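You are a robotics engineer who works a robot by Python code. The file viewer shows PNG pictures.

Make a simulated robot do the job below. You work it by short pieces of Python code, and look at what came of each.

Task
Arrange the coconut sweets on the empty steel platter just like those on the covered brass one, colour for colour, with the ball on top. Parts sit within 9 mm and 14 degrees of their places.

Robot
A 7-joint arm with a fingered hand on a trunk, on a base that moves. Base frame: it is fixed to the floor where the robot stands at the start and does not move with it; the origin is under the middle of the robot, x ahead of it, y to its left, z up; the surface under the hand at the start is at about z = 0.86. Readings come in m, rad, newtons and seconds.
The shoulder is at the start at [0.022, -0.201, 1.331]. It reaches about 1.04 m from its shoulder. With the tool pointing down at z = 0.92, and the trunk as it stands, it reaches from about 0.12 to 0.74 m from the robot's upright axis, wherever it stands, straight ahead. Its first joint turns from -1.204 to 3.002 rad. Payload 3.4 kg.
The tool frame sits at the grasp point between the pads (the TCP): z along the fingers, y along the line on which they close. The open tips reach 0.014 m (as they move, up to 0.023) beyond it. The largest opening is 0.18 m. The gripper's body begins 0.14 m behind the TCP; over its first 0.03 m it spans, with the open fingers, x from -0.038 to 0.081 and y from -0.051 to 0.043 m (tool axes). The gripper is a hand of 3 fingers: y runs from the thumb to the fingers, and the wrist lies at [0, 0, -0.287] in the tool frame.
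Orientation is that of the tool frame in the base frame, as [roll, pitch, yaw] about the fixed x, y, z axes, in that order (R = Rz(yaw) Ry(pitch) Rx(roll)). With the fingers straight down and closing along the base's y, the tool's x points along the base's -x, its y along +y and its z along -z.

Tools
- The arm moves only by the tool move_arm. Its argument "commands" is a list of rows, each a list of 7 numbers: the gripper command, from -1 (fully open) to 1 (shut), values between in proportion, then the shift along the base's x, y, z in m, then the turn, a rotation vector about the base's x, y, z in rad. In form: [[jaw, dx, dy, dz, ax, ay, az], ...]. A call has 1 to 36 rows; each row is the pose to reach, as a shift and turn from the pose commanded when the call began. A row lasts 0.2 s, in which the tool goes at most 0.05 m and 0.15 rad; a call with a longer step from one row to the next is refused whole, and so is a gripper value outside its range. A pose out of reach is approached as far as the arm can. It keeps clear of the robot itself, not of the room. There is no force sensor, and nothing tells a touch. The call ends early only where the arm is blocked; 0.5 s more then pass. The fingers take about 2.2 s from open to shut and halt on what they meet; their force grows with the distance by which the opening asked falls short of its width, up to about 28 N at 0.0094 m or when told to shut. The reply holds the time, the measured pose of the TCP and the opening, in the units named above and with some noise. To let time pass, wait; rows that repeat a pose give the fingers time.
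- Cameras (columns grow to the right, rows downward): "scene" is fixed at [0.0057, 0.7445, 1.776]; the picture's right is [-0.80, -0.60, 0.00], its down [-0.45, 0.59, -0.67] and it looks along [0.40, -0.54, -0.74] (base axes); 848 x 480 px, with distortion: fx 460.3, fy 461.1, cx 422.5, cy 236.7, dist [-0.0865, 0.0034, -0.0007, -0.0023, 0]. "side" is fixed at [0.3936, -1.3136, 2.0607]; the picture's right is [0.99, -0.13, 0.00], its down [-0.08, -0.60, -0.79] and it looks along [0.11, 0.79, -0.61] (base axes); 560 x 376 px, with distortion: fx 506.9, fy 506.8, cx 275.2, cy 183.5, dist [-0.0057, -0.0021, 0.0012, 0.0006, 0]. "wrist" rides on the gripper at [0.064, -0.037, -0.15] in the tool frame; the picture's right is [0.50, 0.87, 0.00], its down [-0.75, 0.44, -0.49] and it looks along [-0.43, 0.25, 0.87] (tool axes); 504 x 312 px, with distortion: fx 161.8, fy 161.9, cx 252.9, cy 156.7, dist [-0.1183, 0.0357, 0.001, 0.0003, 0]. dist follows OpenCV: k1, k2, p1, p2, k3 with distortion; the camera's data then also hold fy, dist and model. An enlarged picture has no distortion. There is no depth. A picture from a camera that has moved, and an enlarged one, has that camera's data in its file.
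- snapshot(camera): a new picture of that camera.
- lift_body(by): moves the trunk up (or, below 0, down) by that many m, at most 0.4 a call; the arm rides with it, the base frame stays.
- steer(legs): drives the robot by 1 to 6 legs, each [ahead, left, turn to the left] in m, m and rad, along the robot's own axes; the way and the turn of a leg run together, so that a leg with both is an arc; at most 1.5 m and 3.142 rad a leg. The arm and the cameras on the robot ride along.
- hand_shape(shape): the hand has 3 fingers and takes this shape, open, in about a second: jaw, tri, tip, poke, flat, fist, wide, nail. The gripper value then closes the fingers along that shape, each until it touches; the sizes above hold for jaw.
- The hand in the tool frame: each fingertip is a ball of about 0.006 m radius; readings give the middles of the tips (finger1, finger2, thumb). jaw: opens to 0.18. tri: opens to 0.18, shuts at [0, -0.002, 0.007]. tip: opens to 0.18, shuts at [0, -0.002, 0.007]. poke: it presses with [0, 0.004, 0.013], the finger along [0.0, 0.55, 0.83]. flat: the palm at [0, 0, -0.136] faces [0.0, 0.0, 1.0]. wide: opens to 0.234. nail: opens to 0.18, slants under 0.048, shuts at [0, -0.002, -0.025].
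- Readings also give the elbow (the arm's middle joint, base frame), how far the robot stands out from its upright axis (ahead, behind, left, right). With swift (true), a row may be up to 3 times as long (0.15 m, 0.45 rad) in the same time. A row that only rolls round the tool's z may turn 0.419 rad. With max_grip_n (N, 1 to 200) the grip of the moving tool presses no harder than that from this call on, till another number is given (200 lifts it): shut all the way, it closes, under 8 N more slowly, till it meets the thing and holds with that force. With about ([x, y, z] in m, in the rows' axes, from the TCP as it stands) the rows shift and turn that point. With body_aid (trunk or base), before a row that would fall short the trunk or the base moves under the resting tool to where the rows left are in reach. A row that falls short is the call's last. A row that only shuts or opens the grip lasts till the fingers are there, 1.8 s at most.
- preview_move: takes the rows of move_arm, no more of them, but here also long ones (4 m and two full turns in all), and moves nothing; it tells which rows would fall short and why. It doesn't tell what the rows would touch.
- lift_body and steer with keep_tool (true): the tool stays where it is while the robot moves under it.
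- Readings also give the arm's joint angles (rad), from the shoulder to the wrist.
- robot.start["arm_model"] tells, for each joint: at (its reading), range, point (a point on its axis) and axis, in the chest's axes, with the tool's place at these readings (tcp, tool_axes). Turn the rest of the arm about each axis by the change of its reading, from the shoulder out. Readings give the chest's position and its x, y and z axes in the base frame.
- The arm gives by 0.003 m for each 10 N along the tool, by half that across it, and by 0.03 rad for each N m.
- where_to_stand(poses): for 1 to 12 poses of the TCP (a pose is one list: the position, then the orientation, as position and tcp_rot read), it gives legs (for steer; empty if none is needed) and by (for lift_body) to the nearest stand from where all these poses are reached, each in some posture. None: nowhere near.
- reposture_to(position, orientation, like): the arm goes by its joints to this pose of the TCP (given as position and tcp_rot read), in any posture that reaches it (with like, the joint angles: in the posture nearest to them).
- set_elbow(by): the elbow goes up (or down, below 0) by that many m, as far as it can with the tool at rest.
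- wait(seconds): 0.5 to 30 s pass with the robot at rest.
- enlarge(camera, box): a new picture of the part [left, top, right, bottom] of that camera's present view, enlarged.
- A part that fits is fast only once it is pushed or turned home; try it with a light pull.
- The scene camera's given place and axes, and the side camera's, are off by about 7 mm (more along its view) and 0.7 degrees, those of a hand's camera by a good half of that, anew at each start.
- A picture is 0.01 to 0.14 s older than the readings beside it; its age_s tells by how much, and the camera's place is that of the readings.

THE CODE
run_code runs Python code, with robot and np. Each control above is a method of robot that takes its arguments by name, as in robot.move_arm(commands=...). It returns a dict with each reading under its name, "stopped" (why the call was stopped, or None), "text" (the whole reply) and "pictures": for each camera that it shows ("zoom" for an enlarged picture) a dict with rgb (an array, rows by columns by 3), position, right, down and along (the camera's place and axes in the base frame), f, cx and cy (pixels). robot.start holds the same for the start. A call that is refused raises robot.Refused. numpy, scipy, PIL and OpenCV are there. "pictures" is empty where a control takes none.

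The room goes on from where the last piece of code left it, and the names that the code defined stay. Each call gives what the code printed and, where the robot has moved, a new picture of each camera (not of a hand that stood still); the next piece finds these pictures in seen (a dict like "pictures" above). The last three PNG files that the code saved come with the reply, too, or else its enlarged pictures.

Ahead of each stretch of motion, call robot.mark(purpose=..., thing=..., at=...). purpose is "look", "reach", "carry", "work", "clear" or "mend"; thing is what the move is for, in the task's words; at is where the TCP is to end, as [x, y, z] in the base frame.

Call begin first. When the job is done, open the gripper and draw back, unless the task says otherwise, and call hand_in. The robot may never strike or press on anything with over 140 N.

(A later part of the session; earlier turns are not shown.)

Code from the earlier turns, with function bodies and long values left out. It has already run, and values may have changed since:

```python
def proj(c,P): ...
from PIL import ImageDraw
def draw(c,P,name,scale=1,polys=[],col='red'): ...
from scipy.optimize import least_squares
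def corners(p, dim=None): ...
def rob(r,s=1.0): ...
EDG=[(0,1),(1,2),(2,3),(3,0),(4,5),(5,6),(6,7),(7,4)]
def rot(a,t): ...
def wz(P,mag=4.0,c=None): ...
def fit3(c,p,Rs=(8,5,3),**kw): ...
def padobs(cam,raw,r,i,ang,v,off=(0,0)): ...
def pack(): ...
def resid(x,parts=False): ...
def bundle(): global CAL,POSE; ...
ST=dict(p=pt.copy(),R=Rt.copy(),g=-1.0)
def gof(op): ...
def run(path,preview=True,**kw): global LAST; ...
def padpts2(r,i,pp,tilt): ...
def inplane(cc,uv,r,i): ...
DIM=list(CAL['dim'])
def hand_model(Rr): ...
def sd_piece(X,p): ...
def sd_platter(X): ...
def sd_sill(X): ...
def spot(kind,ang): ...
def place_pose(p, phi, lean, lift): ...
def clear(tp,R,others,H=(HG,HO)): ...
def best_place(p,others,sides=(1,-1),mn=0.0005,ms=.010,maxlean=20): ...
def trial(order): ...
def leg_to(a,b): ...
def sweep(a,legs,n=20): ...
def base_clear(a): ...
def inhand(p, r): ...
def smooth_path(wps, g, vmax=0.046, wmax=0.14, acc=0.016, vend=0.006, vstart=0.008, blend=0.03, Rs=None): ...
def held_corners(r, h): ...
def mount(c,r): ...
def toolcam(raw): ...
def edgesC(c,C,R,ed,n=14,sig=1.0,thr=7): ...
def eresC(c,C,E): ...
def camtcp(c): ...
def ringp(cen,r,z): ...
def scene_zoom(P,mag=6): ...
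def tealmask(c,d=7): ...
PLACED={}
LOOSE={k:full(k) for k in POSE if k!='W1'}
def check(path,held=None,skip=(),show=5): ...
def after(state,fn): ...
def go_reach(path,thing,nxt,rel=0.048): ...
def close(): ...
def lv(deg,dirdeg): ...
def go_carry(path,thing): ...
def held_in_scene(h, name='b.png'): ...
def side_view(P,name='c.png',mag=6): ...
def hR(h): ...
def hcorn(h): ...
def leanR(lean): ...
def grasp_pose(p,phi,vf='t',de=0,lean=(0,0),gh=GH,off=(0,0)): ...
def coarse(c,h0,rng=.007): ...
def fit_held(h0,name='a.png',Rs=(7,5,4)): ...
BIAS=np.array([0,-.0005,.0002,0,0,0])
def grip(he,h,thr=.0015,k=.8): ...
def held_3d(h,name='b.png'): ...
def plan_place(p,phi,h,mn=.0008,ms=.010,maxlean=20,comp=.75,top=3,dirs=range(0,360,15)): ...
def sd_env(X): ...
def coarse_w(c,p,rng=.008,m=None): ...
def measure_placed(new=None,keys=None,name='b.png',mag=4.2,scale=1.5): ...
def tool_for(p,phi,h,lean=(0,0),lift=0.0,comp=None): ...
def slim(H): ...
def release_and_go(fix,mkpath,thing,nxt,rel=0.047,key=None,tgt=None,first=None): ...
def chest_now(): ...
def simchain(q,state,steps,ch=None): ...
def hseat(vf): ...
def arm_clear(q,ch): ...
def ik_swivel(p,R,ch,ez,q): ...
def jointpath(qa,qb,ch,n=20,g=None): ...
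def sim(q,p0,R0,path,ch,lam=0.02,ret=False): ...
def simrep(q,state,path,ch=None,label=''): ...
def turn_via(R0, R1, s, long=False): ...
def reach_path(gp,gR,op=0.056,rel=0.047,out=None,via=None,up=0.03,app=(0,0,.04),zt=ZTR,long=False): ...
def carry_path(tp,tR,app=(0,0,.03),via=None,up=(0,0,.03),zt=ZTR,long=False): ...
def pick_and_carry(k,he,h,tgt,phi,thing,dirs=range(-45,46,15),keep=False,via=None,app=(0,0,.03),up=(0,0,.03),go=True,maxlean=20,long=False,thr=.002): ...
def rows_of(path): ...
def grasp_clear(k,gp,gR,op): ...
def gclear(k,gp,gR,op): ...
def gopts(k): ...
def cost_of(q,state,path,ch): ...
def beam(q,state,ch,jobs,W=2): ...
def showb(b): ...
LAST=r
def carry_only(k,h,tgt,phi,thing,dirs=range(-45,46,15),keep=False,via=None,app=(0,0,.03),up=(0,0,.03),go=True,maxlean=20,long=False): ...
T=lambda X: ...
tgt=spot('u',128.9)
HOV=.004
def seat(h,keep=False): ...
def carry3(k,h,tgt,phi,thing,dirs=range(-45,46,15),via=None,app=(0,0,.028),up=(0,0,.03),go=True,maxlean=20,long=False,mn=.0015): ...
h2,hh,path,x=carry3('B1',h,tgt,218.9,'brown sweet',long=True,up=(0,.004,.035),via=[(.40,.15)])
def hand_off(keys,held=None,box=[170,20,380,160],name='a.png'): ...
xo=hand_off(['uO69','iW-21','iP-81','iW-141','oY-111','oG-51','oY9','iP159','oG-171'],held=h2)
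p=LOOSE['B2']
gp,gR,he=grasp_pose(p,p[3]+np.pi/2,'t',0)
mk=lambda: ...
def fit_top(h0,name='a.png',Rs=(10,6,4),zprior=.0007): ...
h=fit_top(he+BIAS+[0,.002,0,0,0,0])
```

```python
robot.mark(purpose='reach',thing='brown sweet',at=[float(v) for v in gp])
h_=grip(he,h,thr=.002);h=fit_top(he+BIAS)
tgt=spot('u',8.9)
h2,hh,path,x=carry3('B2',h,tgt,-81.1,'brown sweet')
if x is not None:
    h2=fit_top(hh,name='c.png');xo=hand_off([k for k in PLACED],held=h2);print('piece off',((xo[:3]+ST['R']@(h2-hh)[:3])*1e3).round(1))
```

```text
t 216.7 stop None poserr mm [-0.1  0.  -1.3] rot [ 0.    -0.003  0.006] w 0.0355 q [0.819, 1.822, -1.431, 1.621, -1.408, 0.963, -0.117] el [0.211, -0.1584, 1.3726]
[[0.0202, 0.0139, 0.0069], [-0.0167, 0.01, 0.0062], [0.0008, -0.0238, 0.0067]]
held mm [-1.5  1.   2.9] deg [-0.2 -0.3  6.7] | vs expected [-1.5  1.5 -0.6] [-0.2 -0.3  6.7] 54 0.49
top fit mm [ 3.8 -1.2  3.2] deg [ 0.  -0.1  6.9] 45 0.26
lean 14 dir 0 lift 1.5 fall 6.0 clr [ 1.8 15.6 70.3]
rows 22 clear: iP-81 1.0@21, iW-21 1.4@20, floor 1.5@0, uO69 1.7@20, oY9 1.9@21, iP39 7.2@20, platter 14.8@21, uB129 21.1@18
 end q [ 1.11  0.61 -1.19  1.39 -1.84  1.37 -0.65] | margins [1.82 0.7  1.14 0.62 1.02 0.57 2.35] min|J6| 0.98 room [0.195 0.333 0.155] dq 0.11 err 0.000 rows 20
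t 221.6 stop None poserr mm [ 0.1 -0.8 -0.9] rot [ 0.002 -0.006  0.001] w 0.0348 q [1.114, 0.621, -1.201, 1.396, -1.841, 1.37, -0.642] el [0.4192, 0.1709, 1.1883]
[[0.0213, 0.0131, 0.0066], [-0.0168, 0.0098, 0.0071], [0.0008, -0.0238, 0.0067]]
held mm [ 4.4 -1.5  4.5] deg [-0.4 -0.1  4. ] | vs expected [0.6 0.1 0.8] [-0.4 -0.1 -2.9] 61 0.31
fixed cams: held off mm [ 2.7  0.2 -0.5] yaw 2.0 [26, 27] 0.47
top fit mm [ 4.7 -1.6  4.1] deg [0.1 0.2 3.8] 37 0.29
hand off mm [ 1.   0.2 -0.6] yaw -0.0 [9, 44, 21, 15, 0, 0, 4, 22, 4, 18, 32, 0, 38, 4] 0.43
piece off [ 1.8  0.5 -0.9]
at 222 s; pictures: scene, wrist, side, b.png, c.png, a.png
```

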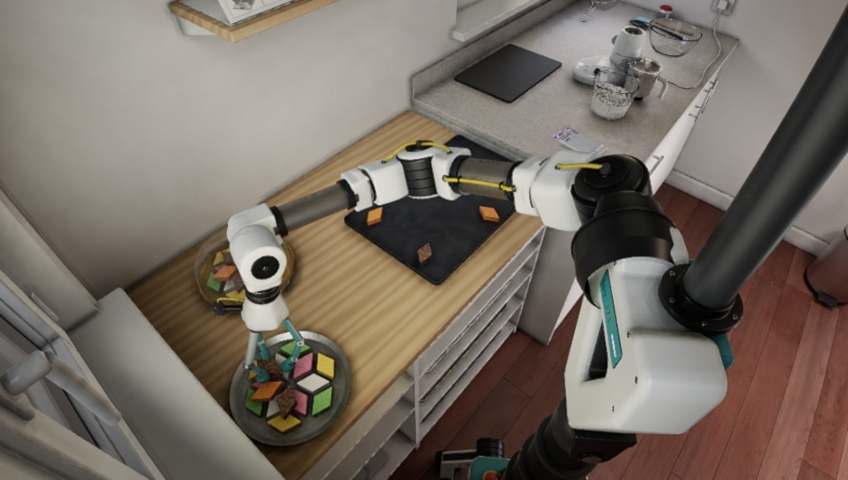

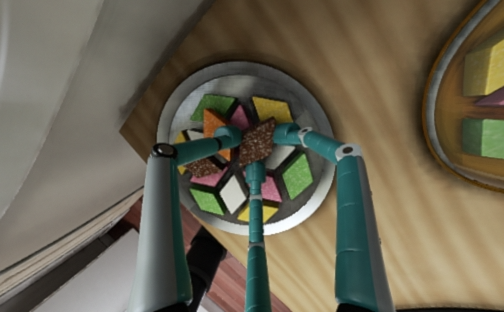

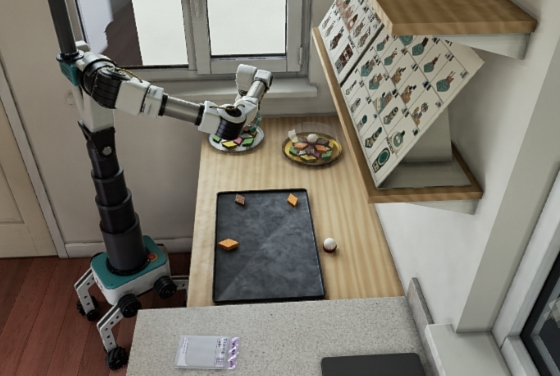

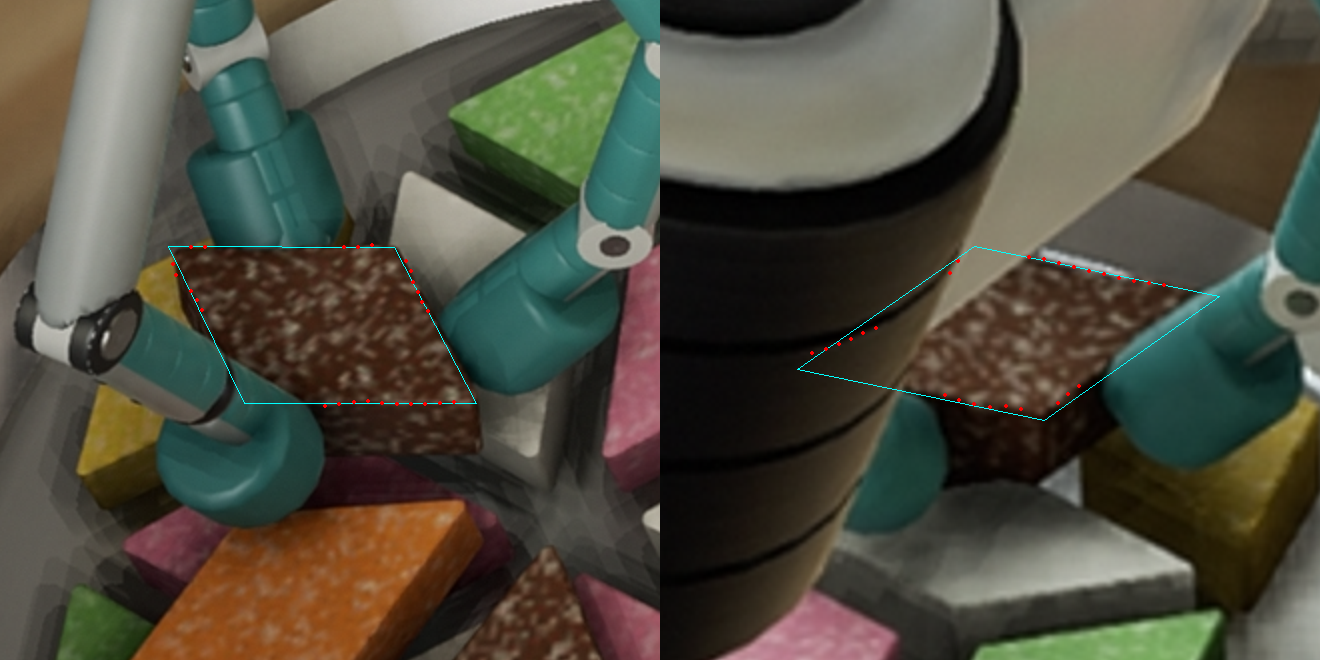

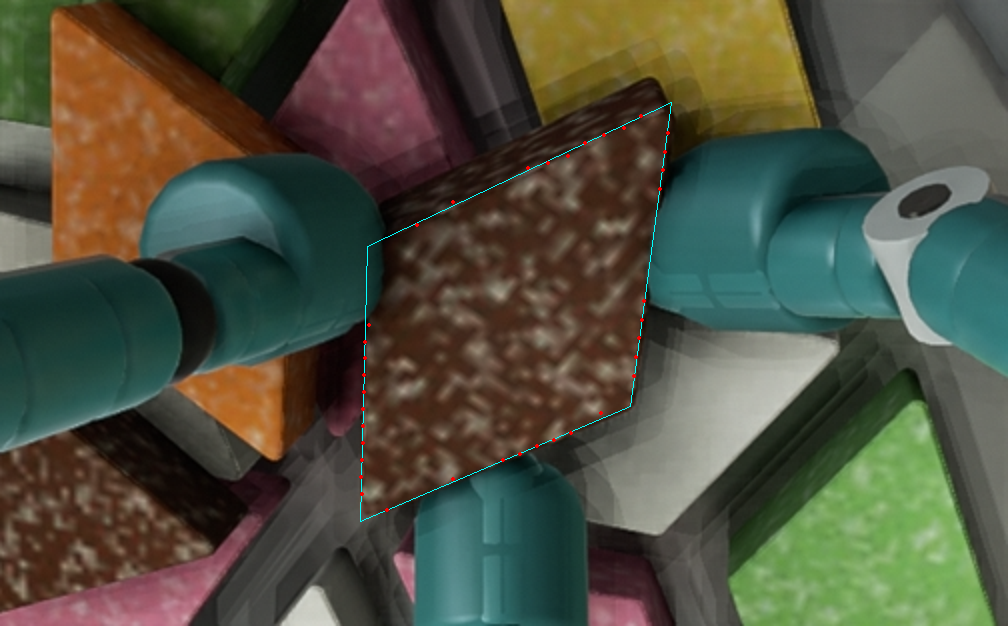

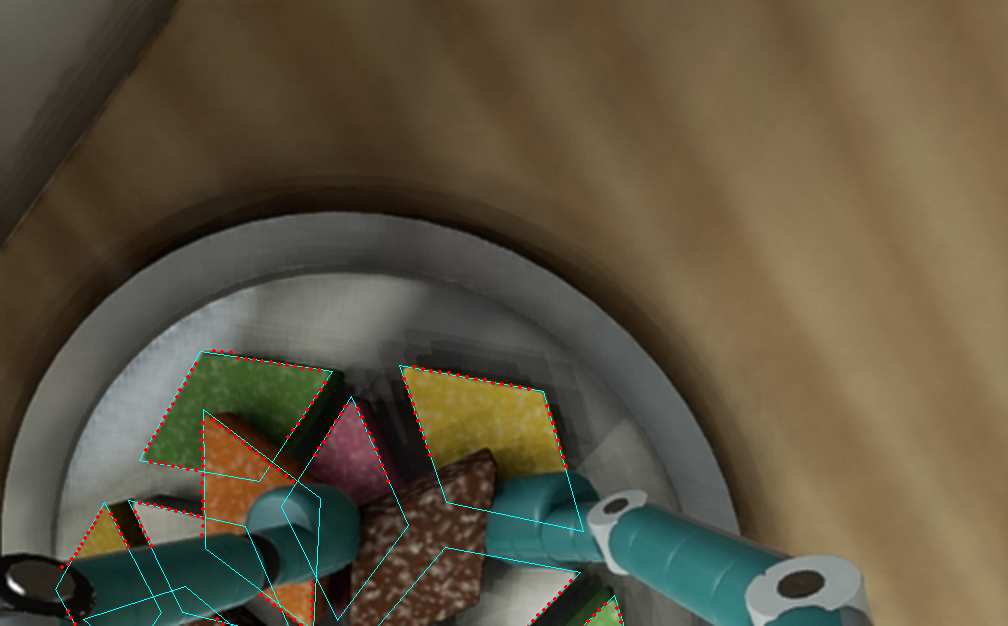

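```python
p=LOOSE['O2']
for de in(8,10,12):
    gp,gR,he=grasp_pose(p,p[3]+np.pi/2,'t',de);print(de,{k:round(float(v)*1e3,1) for k,v in grasp_clear('O2',gp,gR,.05).items() if v<.04})
gp,gR,he=grasp_pose(p,p[3]+np.pi/2,'t',9);o=np.array([0,0,.017]);gph=gp+o
mk=lambda:reach_path(gph,gR,op=.05,zt=.952,app=(0,0,.025));simrep(LAST['joint angles'],(ST['p'],ST['R']),mk())
r=release_and_go(np.array([.0021,.0003,HOV-.0007]),mk,'brown sweet','orange sweet',key='uB9',tgt=tgt,first=.039,rel=.046)
heh=he+np.r_[gR.T@-o,0,0,0];h=fit_held(heh+BIAS);c=measure_placed('uB9')
```

```text
8 {'tray': 1.9, 'O2': 2.5}
10 {'tray': 3.4, 'O2': 2.2}
12 {'tray': 5.0, 'O2': 1.7}
 end q [ 0.91  2.06 -1.65  1.82 -1.39  0.84 -1.43] | margins [1.82 0.46 0.92 0.47 1.03 0.56 1.56] min|J6| 0.84 room [0.208 0.335 0.152] dq 0.12 err 0.000 rows 21
rows 21 clear: uB9 0.4@0, iP-81 2.7@0, oY9 4.5@0, uO69 5.7@0, iW-21 6.9@0, O2 9.4@20
t 223.0 stop None poserr mm [ 2.  -1.5 -0.2] rot [ 0.002 -0.006  0.001] w 0.0458 q [1.108, 0.625, -1.203, 1.401, -1.843, 1.365, -0.639] el [0.4214, 0.168, 1.1858]
t 228.5 stop None poserr mm [-0.1  0.8  0.6] rot [ 0.004 -0.007  0.007] w 0.0497 q [0.881, 2.065, -1.62, 1.827, -1.384, 0.841, -1.429] el [0.132, -0.1699, 1.4204]
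held mm [-3.9  0.4 20.4] deg [-0.4 -0.4  9.3] | vs expected [ 0.1  1.5 -0.1] [-0.4 -0.4  0.3] 70 0.03
iW-21 (0.1,-0.1) -0.3° n37 e0.27
oG69 (-0.5,-3.6) -0.3° n33 e0.03
oY129 (0.9,0.2) -0.8° n37 e0.03
iW99 (-4.7,-1.0) -2.0° n23 e0.23
iP159 (2.2,-0.5) 1.9° n39 e0.02
iW-141 (-0.2,-0.5) 1.6° n60 e0.23
iP-81 (0.6,1.0) 0.4° n51 e0.22
oG-51 (0.9,0.6) -0.5° n60 e0.23
oY-111 (-0.4,1.6) 2.6° n50 e0.24
iP39 (-2.1,-0.5) 1.6° n17 e0.09
oY9 (-0.3,1.0) -2.0° n42 e0.13
oG-171 (0.7,-0.9) 0.0° n43 e0.02
uO69 (2.6,-1.2) 1.7° n59 e0.03
uB129 (0.0,-2.3) -2.2° n44 e0.28
uB9 (2.8,-1.1) 2.1° n46 e0.47
at 229 s; pictures: scene, wrist, side, a.png, b.png
```

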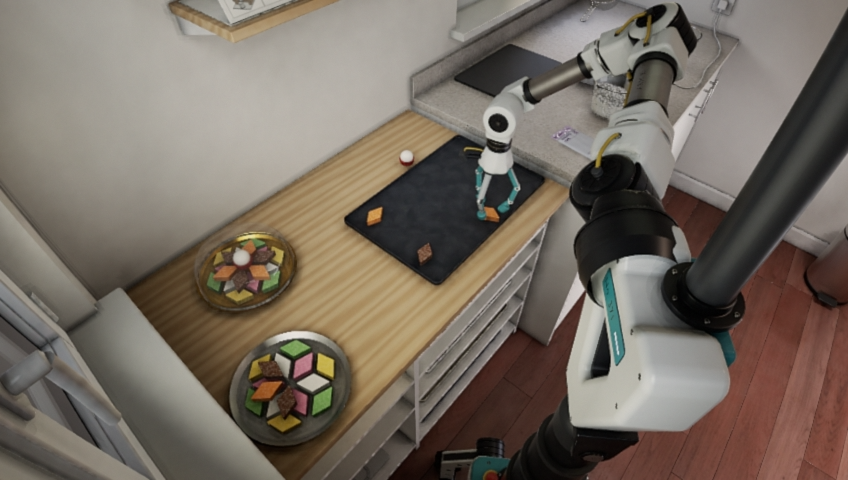

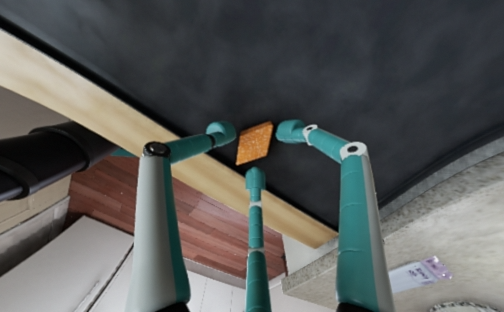

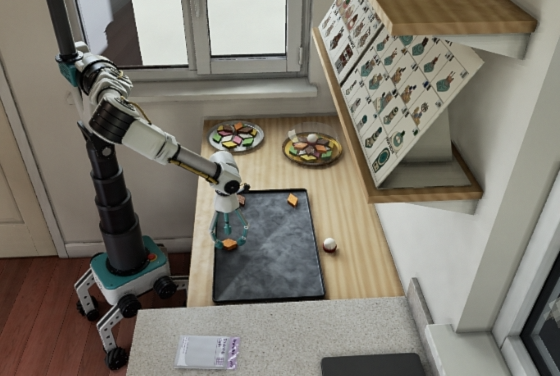

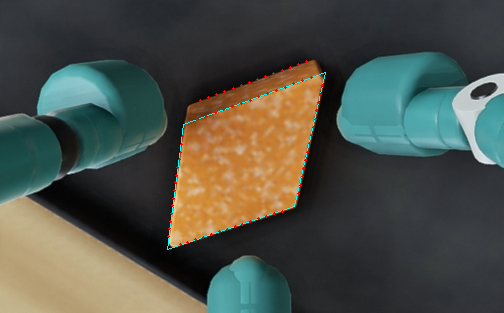

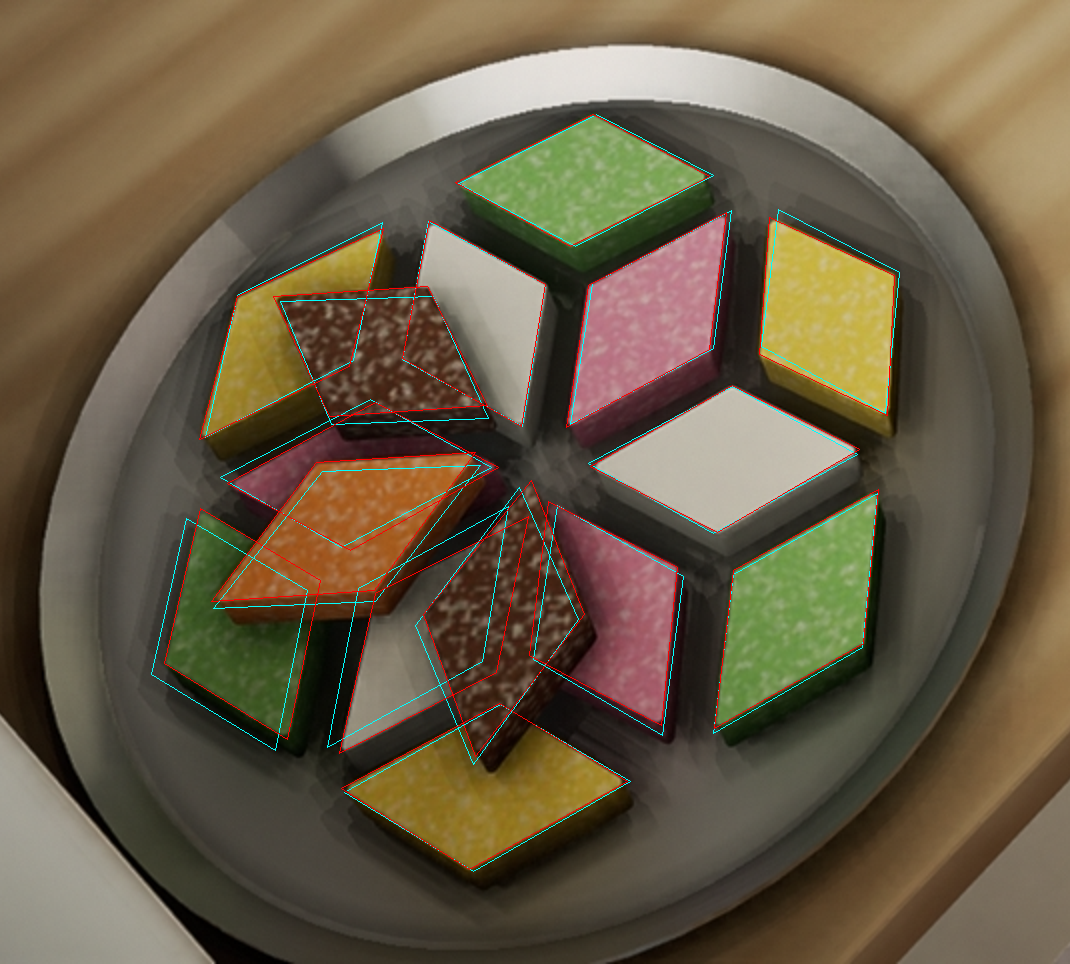

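```python
d=ST['R']@(h-heh-BIAS)[:3];d[2]=0;g=ST['g'];R=ST['R'];base=gp+d*.8
path=[(base+[0,0,.012],R,g),(base+[0,0,.005],R,g),(base,R,g),(base,R,1.0)]
robot.mark(purpose='reach',thing='orange sweet',at=[float(v) for v in path[-1][0]]);r=run(path,max_grip_n=5);print(r['fingertips']);h=fit_held(he+BIAS)
print('vertex x mm',((h[:3]+hR(h)@[0,-DIM[1],0])*1e3).round(1))
tgt=spot('u',-171.1)
h2,hh,path,x=carry3('O2',h,tgt,-81.1,'orange sweet',up=(.002,0,.03))
if x is not None:
    xo=hand_off([k for k in PLACED],held=h2,box=[170,60,380,220],name='c.png');print('piece off',((xo[:3]+ST['R']@(h2-hh)[:3])*1e3).round(1))
```

```text
t 231.0 stop None poserr mm [-0.1 -1.3  0.2] rot [ 0.004 -0.007  0.006] w 0.0358 q [0.876, 2.035, -1.653, 1.805, -1.389, 0.803, -1.428] el [0.1391, -0.1707, 1.4197]
[[0.0181, 0.0107, 0.0056], [-0.0211, 0.0139, 0.0066], [0.0003, -0.024, 0.0068]]
held mm [-4.6 -1.6  3.6] deg [-0.8 -0.4 -0.4] | vs expected [-0.7 -0.4  0.1] [-0.8 -0.4 -9.4] 68 0.23
vertex x mm [ -4.7 -21.3   3.9]
lean 14 dir 0 lift 1.0 fall 5.5 clr [ 1.6 16.4 87.2]
rows 23 clear: oG-171 0.8@22, iW-141 0.9@21, floor 1.1@0, iP-81 1.6@22, uB129 1.7@21, tray 6.8@0, iP159 7.4@21, iW99 13.6@21
 end q [ 1.04  0.66 -1.18  1.67 -1.92  1.41 -0.3 ] | margins [1.89 0.47 0.92 0.38 0.95 0.54 1.57] min|J6| 0.82 room [0.25  0.408 0.178] dq 0.13 err 0.000 rows 21
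t 236.1 stop None poserr mm [ 0.6  0.5 -0.1] rot [ 0.003 -0.003  0.002] w 0.0365 q [1.059, 0.677, -1.204, 1.681, -1.901, 1.4, -0.291] el [0.4144, 0.1455, 1.1744]
[[0.0176, 0.01, 0.0071], [-0.0209, 0.0134, 0.0069], [0.0003, -0.024, 0.0068]]
held mm [-4.9 -2.   4.3] deg [-0.7 -0.6  0.1] | vs expected [-0.3  0.   0.1] [-0.7 -0.6  0.5] 67 0.22
fixed cams: held off mm [ 2.4 -1.1 -1. ] yaw -0.4 [35, 13] 0.26
hand off mm [ 1.7 -0.1  0.7] yaw -0.0 [36, 12, 45, 23, 4, 21, 27, 56, 50, 6, 17, 24, 44, 47, 36] 0.26
piece off [ 1.4 -0.2  0.6]
at 236 s; pictures: scene, wrist, side, a.png, b.png, c.png
```

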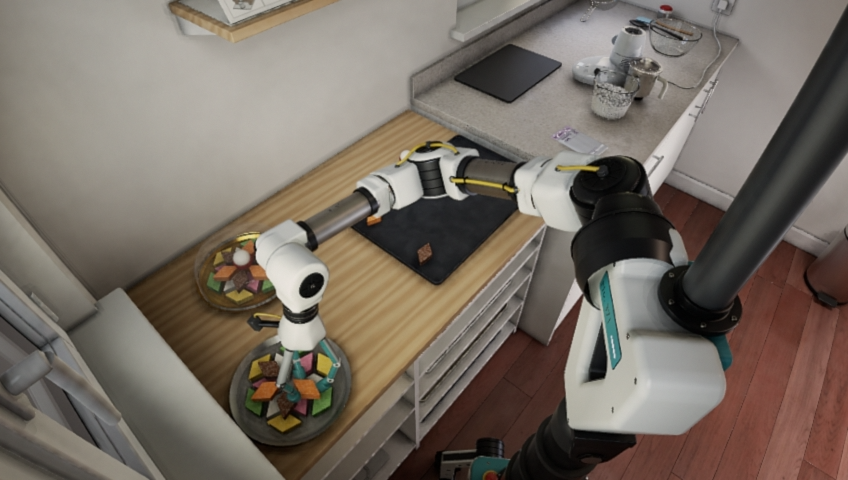

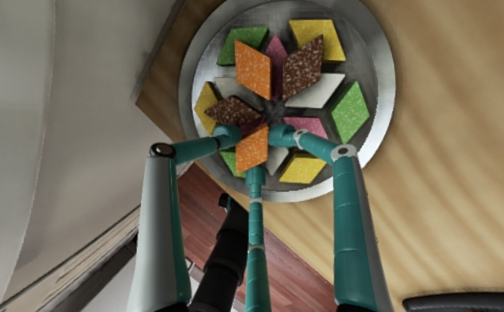

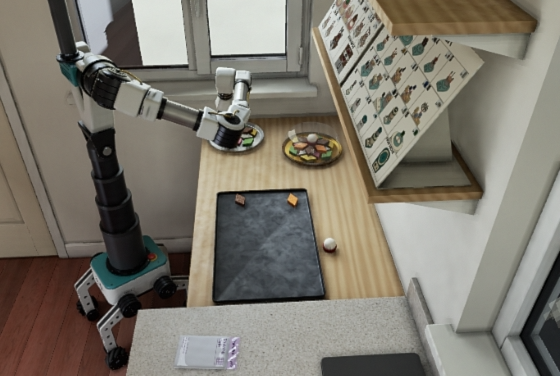

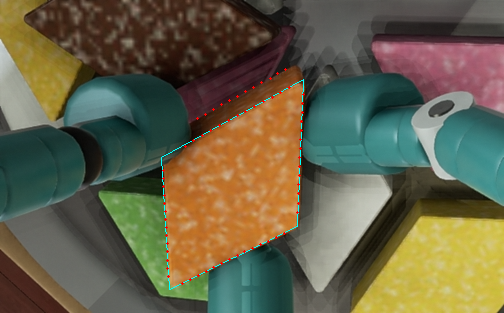

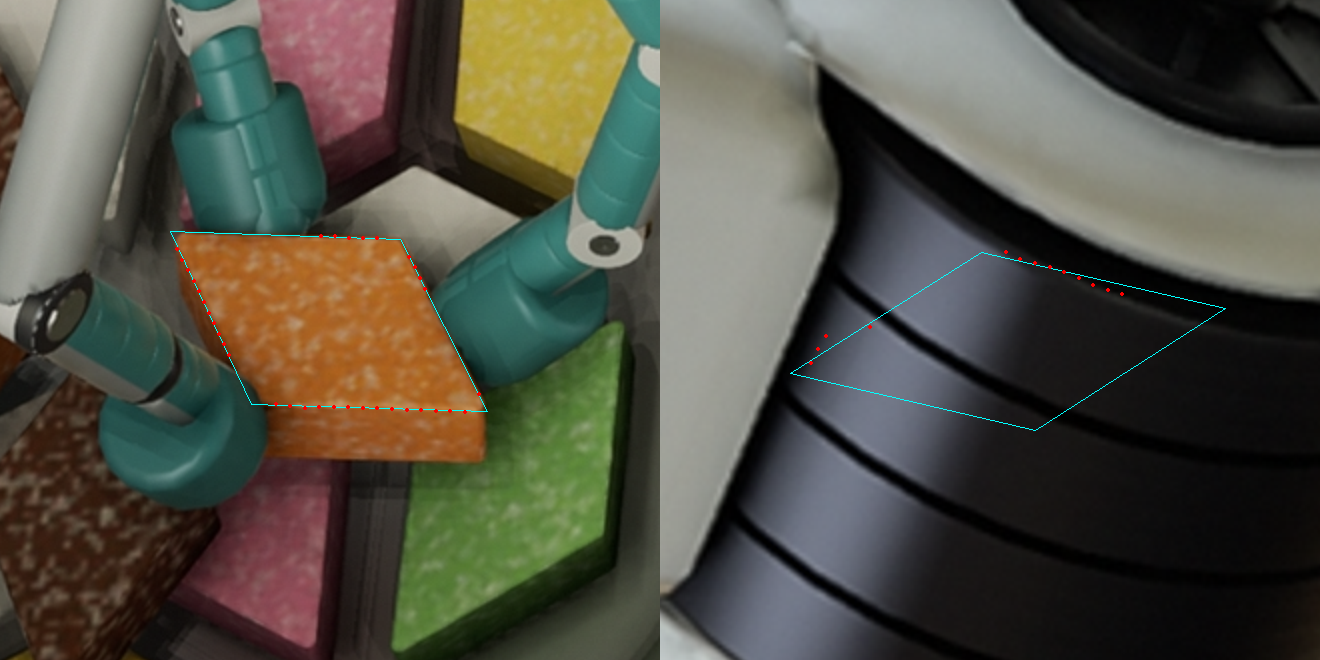

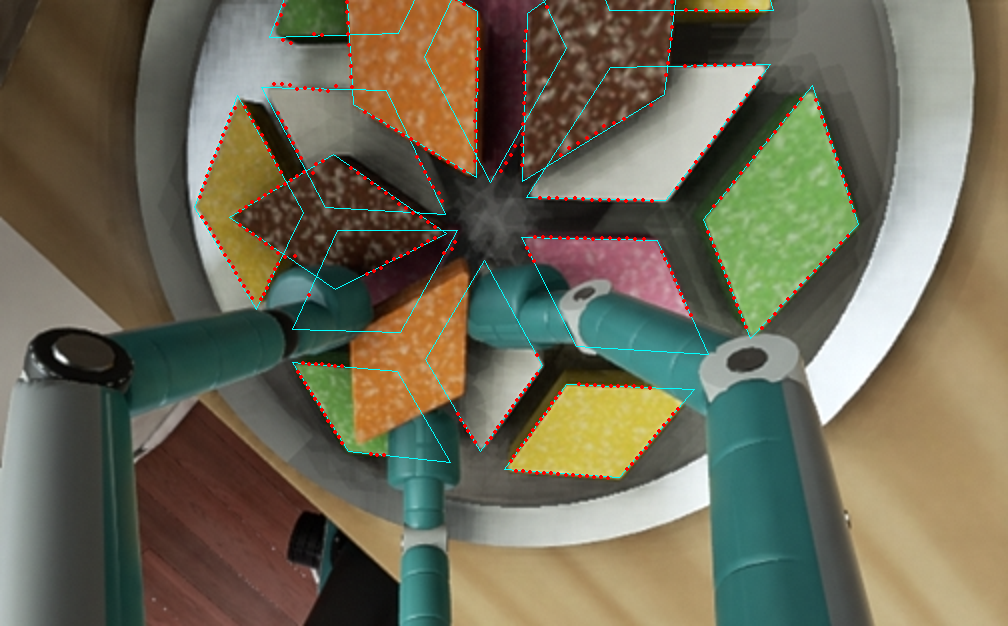

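```python
p=LOOSE['O3'];gp,gR,he=grasp_pose(p,p[3]+np.pi/2,'t',0);print({k:round(float(v)*1e3,1) for k,v in grasp_clear('O3',gp,gR,.056).items() if v<.04})
mk=lambda:reach_path(gp,gR,zt=.952);simrep(LAST['joint angles'],(ST['p'],ST['R']),mk())
r=release_and_go(np.array([.0013,-.0004,HOV]),mk,'orange sweet','orange sweet',key='uO-171',tgt=tgt,first=.040,rel=.046)
h=fit_held(he+BIAS);c=measure_placed('uO-171')
```

```text
{'tray': 6.1, 'O3': 6.3}
 end q [ 0.9   1.3  -1.08  1.25 -1.68  1.36  0.36] | margins [1.87 1.08 1.37 0.72 0.97 0.51 2.53] min|J6| 1.36 room [0.126 0.212 0.179] dq 0.09 err 0.000 rows 19
rows 19 clear: floor 0.3@18, uO-171 2.6@0, oG-171 2.8@0, iP-81 3.7@0, uB129 5.1@0, tray 5.3@18
t 237.6 stop None poserr mm [ 0.5 -1.1 -0.8] rot [ 0.003 -0.003  0.002] w 0.0457 q [1.052, 0.675, -1.206, 1.681, -1.908, 1.393, -0.29] el [0.4115, 0.1409, 1.1699]
t 242.0 stop None poserr mm [1.1 0.3 0.1] rot [-0.002  0.     0.004] w 0.0555 q [0.894, 1.3, -1.077, 1.255, -1.689, 1.354, 0.374] el [0.3345, -0.0666, 1.257]
held mm [-0.3  1.7  3.5] deg [1.3 0.7 0.2] | vs expected [-0.3  2.2 -0. ] [1.3 0.7 0.2] 70 0.23
iW-21 (0.2,-0.2) -0.2° n38 e0.23
oG69 (-0.4,-3.6) -0.3° n33 e0.06
oY129 (0.9,0.2) -0.8° n37 e0.22
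iW99 (-4.7,-1.0) -2.2° n23 e0.21
iP159 (2.2,-0.4) 2.0° n27 e0.22
iW-141 (-0.2,-0.6) 1.4° n35 e0.04
iP-81 (0.6,1.0) 0.4° n53 e0.08
oG-51 (0.9,0.6) -0.4° n60 e0.06
oY-111 (-0.4,1.6) 2.6° n50 e0.24
iP39 (-2.1,-0.5) 1.5° n16 e0.05
oY9 (-0.3,1.0) -2.0° n42 e0.07
oG-171 (0.8,-0.9) 0.1° n38 e0.03
uO69 (2.6,-1.2) 1.7° n59 e0.03
uB129 (0.0,-2.3) -2.2° n44 e0.25
uB9 (2.8,-1.1) 2.1° n47 e0.49
uO-171 (-1.0,-0.3) 2.6° n50 e0.21
at 242 s; pictures: scene, wrist, side, a.png, b.png
```

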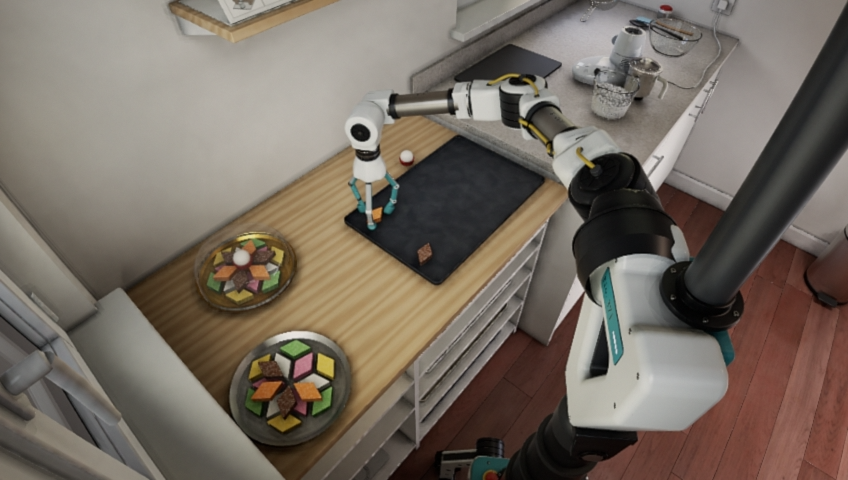

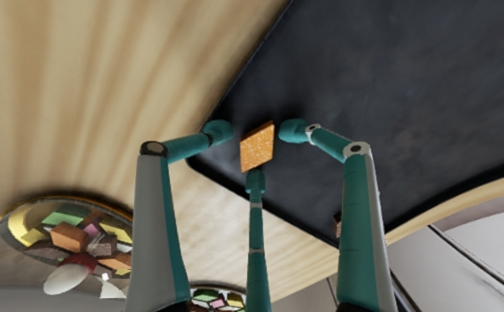

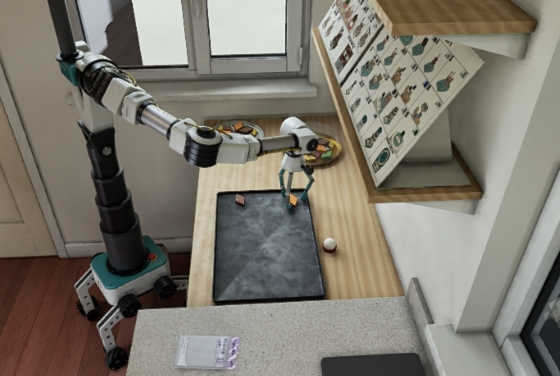

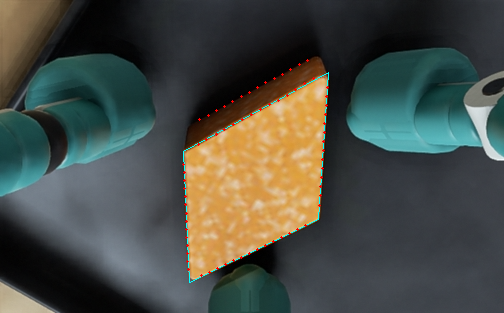

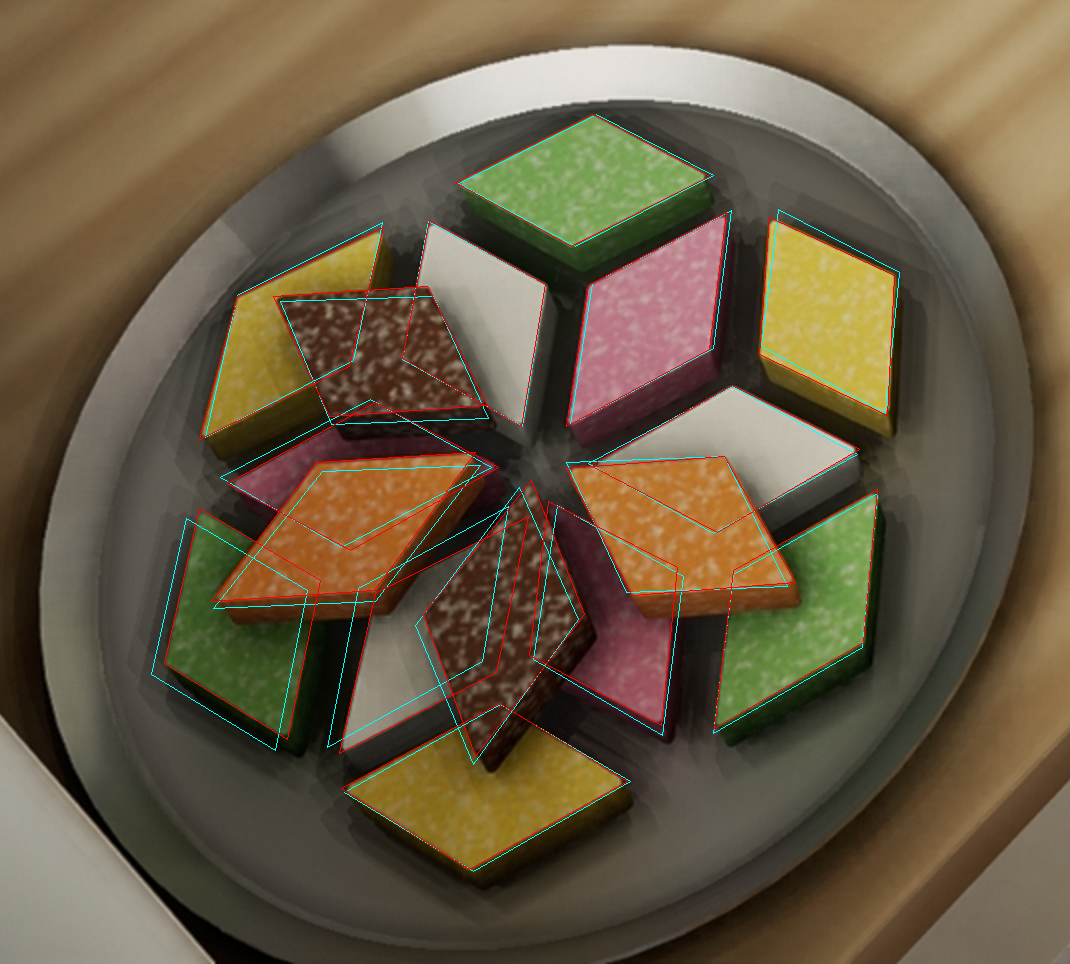

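```python
robot.mark(purpose='reach',thing='orange sweet',at=[float(v) for v in gp])
h=grip(he,h,thr=.002);print('vertex x mm',((h[:3]+hR(h)@[0,-DIM[1],0])*1e3).round(1))
tgt=spot('u',-51.1)
h2,hh,path,x=carry3('O3',h,tgt,-141.1,'orange sweet')
if x is not None:
    xo=hand_off([k for k in PLACED],held=h2,box=[170,90,380,250],name='c.png');print('piece off',((xo[:3]+ST['R']@(h2-hh)[:3])*1e3).round(1))
```

```text
t 243.7 stop None poserr mm [ 1.3 -0.6 -0.3] rot [-0.002  0.     0.004] w 0.0365 q [0.89, 1.304, -1.077, 1.26, -1.688, 1.351, 0.375] el [0.3348, -0.0691, 1.257]
[[0.0198, 0.0131, 0.0068], [-0.0187, 0.0115, 0.0064], [0.0002, -0.0251, 0.0069]]
held mm [ 1.3 -0.2  3.1] deg [ 0.7  0.1 -0.3] | vs expected [ 1.3  0.3 -0.4] [ 0.7  0.1 -0.3] 70 0.24
vertex x mm [  1.2 -20.    2.9]
lean 13 dir 0 lift 1.5 fall 5.7 clr [  1.8  16.8 121.5]
rows 19 clear: oG-51 1.1@18, uB9 1.2@17, floor 1.3@0, iP-81 1.4@17, iW-141 4.4@18, uO-171 5.3@18, iW-21 7.7@18, tray 14.5@0
 end q [ 1.08  0.67 -1.19  1.67 -2.11  1.49  0.75] | margins [1.85 1.07 1.38 0.76 0.75 0.46 2.25] min|J6| 1.36 room [0.126 0.215 0.177] dq 0.09 err 0.000 rows 17
t 247.6 stop None poserr mm [ 1.3 -1.8  0.8] rot [ 0.002 -0.004  0.003] w 0.0359 q [1.068, 0.677, -1.18, 1.679, -2.117, 1.492, 0.745] el [0.4179, 0.147, 1.1798]
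[[0.0211, 0.012, 0.007], [-0.0202, 0.011, 0.0068], [0.0002, -0.0251, 0.0069]]
held mm [ 1.7 -1.3  3.7] deg [-0.2 -0.1 -0.1] | vs expected [ 0.4 -0.6  0. ] [-0.2 -0.1  0.2] 70 0.22
fixed cams: held off mm [ 2.6 -1.5  2.3] yaw -0.3 [38, 21] 0.2
hand off mm [ 2.7 -1.3  0.8] yaw 0.1 [14, 9, 37, 16, 6, 29, 19, 33, 56, 1, 42, 24, 48, 56, 34, 39] 0.43
piece off [ 3.5 -1.3  0.9]
at 248 s; pictures: scene, wrist, side, a.png, b.png, c.png
```

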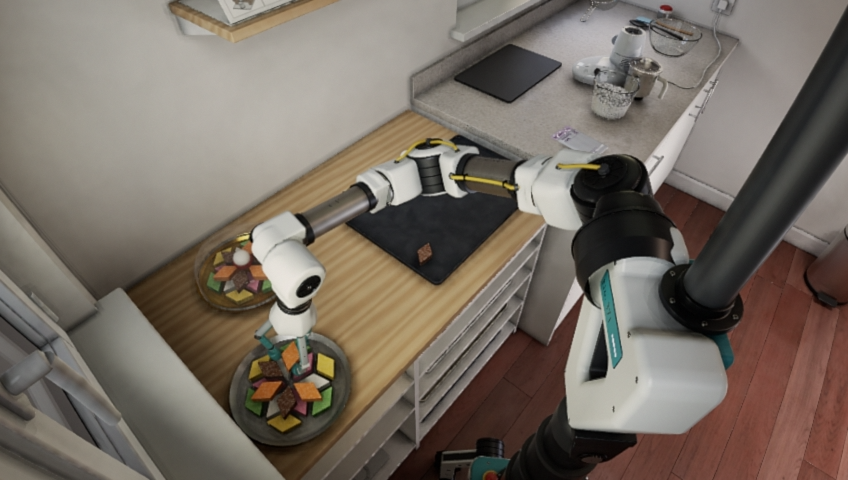

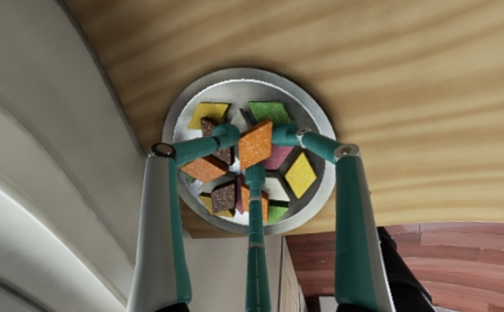

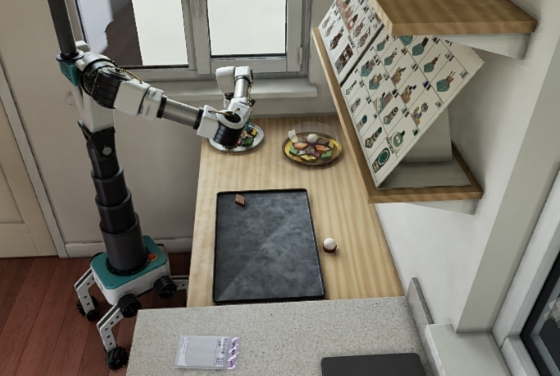

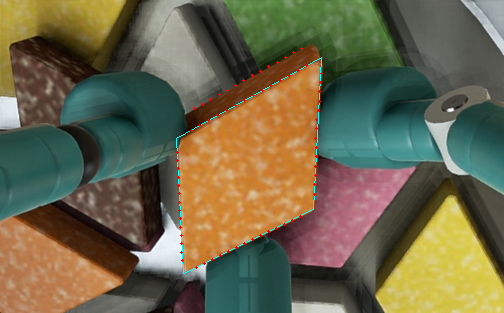

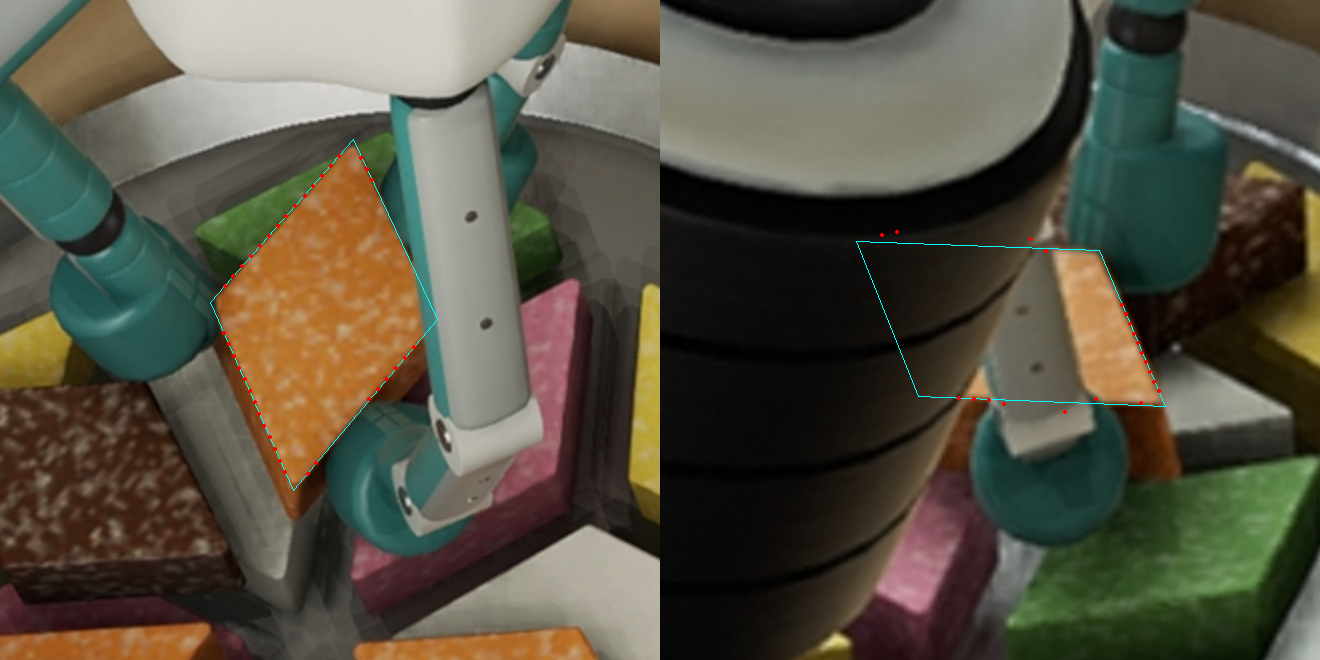

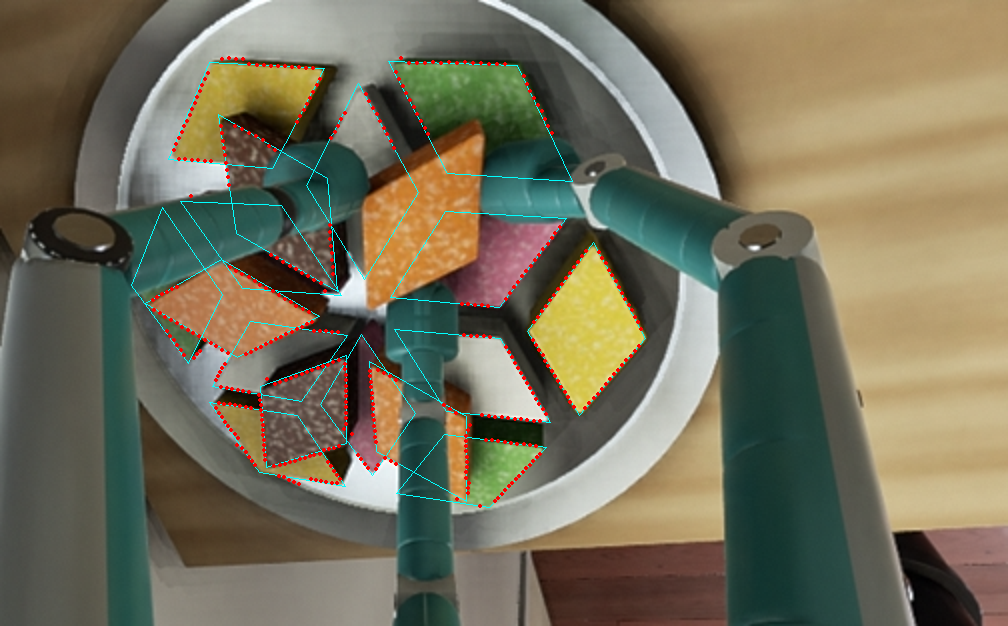

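```python
p=LOOSE['B3'];gp,gR,he=grasp_pose(p,p[3]+np.pi/2,'t',0)
mk=lambda:reach_path(gp,gR,zt=.952);simrep(LAST['joint angles'],(ST['p'],ST['R']),mk())
r=release_and_go(np.array([.0031,-.0014,HOV+.0006]),mk,'orange sweet','brown sweet',key='uO-51',tgt=tgt,first=.040,rel=.046)
h=fit_top(he+BIAS+[0,.002,0,0,0,0]);c=measure_placed('uO-51')
```

```text
end q [ 0.78  1.62 -1.22  1.94 -1.71  1.13  0.55] | margins [1.87 0.91 1.35 0.49 0.75 0.45 2.22] min|J6| 1.13 room [0.22  0.382 0.176] dq 0.11 err 0.000 rows 16
rows 16 clear: floor 0.3@15, oG-51 2.3@0, uO-171 2.5@0, uO-51 3.0@0, iW-141 3.1@0, uB9 3.6@0
t 249.0 stop None poserr mm [ 0.3  0.1 -0.9] rot [ 0.002 -0.004  0.003] w 0.046 q [1.061, 0.67, -1.185, 1.679, -2.126, 1.487, 0.752] el [0.4138, 0.1485, 1.1797]
t 252.6 stop None poserr mm [-0.3 -2.5 -0.6] rot [-0.004  0.     0.005] w 0.0564 q [0.756, 1.618, -1.187, 1.948, -1.717, 1.157, 0.559] el [0.2664, -0.1317, 1.3251]
top fit mm [-1.9  0.2  4.2] deg [0.4 0.3 0.2] 56 0.23
iW-21 (0.2,-0.1) -0.4° n18 e0.21
oG69 (-0.5,-3.6) -0.3° n33 e0.04
oY129 (0.9,0.2) -0.8° n37 e0.03
iW99 (-4.7,-1.0) -2.0° n23 e0.17
iP159 (2.2,-0.4) 1.9° n27 e0.21
iW-141 (-0.3,-0.6) 1.5° n35 e0.04
iP-81 (0.6,0.9) 0.5° n41 e0.04
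oG-51 (0.9,0.6) -0.5° n42 e0.03
oY-111 (-0.4,1.6) 2.6° n50 e0.24
iP39 (-2.1,-0.5) 1.4° n16 e0.25
oY9 (-0.3,1.0) -2.0° n42 e0.22
oG-171 (0.8,-0.9) 0.1° n37 e0.08
uO69 (2.6,-1.2) 1.7° n60 e0.21
uB129 (0.1,-2.3) -2.1° n44 e0.27
uB9 (3.1,-0.8) 1.5° n44 e0.25
uO-171 (-1.0,-0.3) 2.6° n50 e0.21
uO-51 (1.0,-0.2) -1.1° n49 e0.03
at 253 s; pictures: scene, wrist, side, a.png, b.png
```

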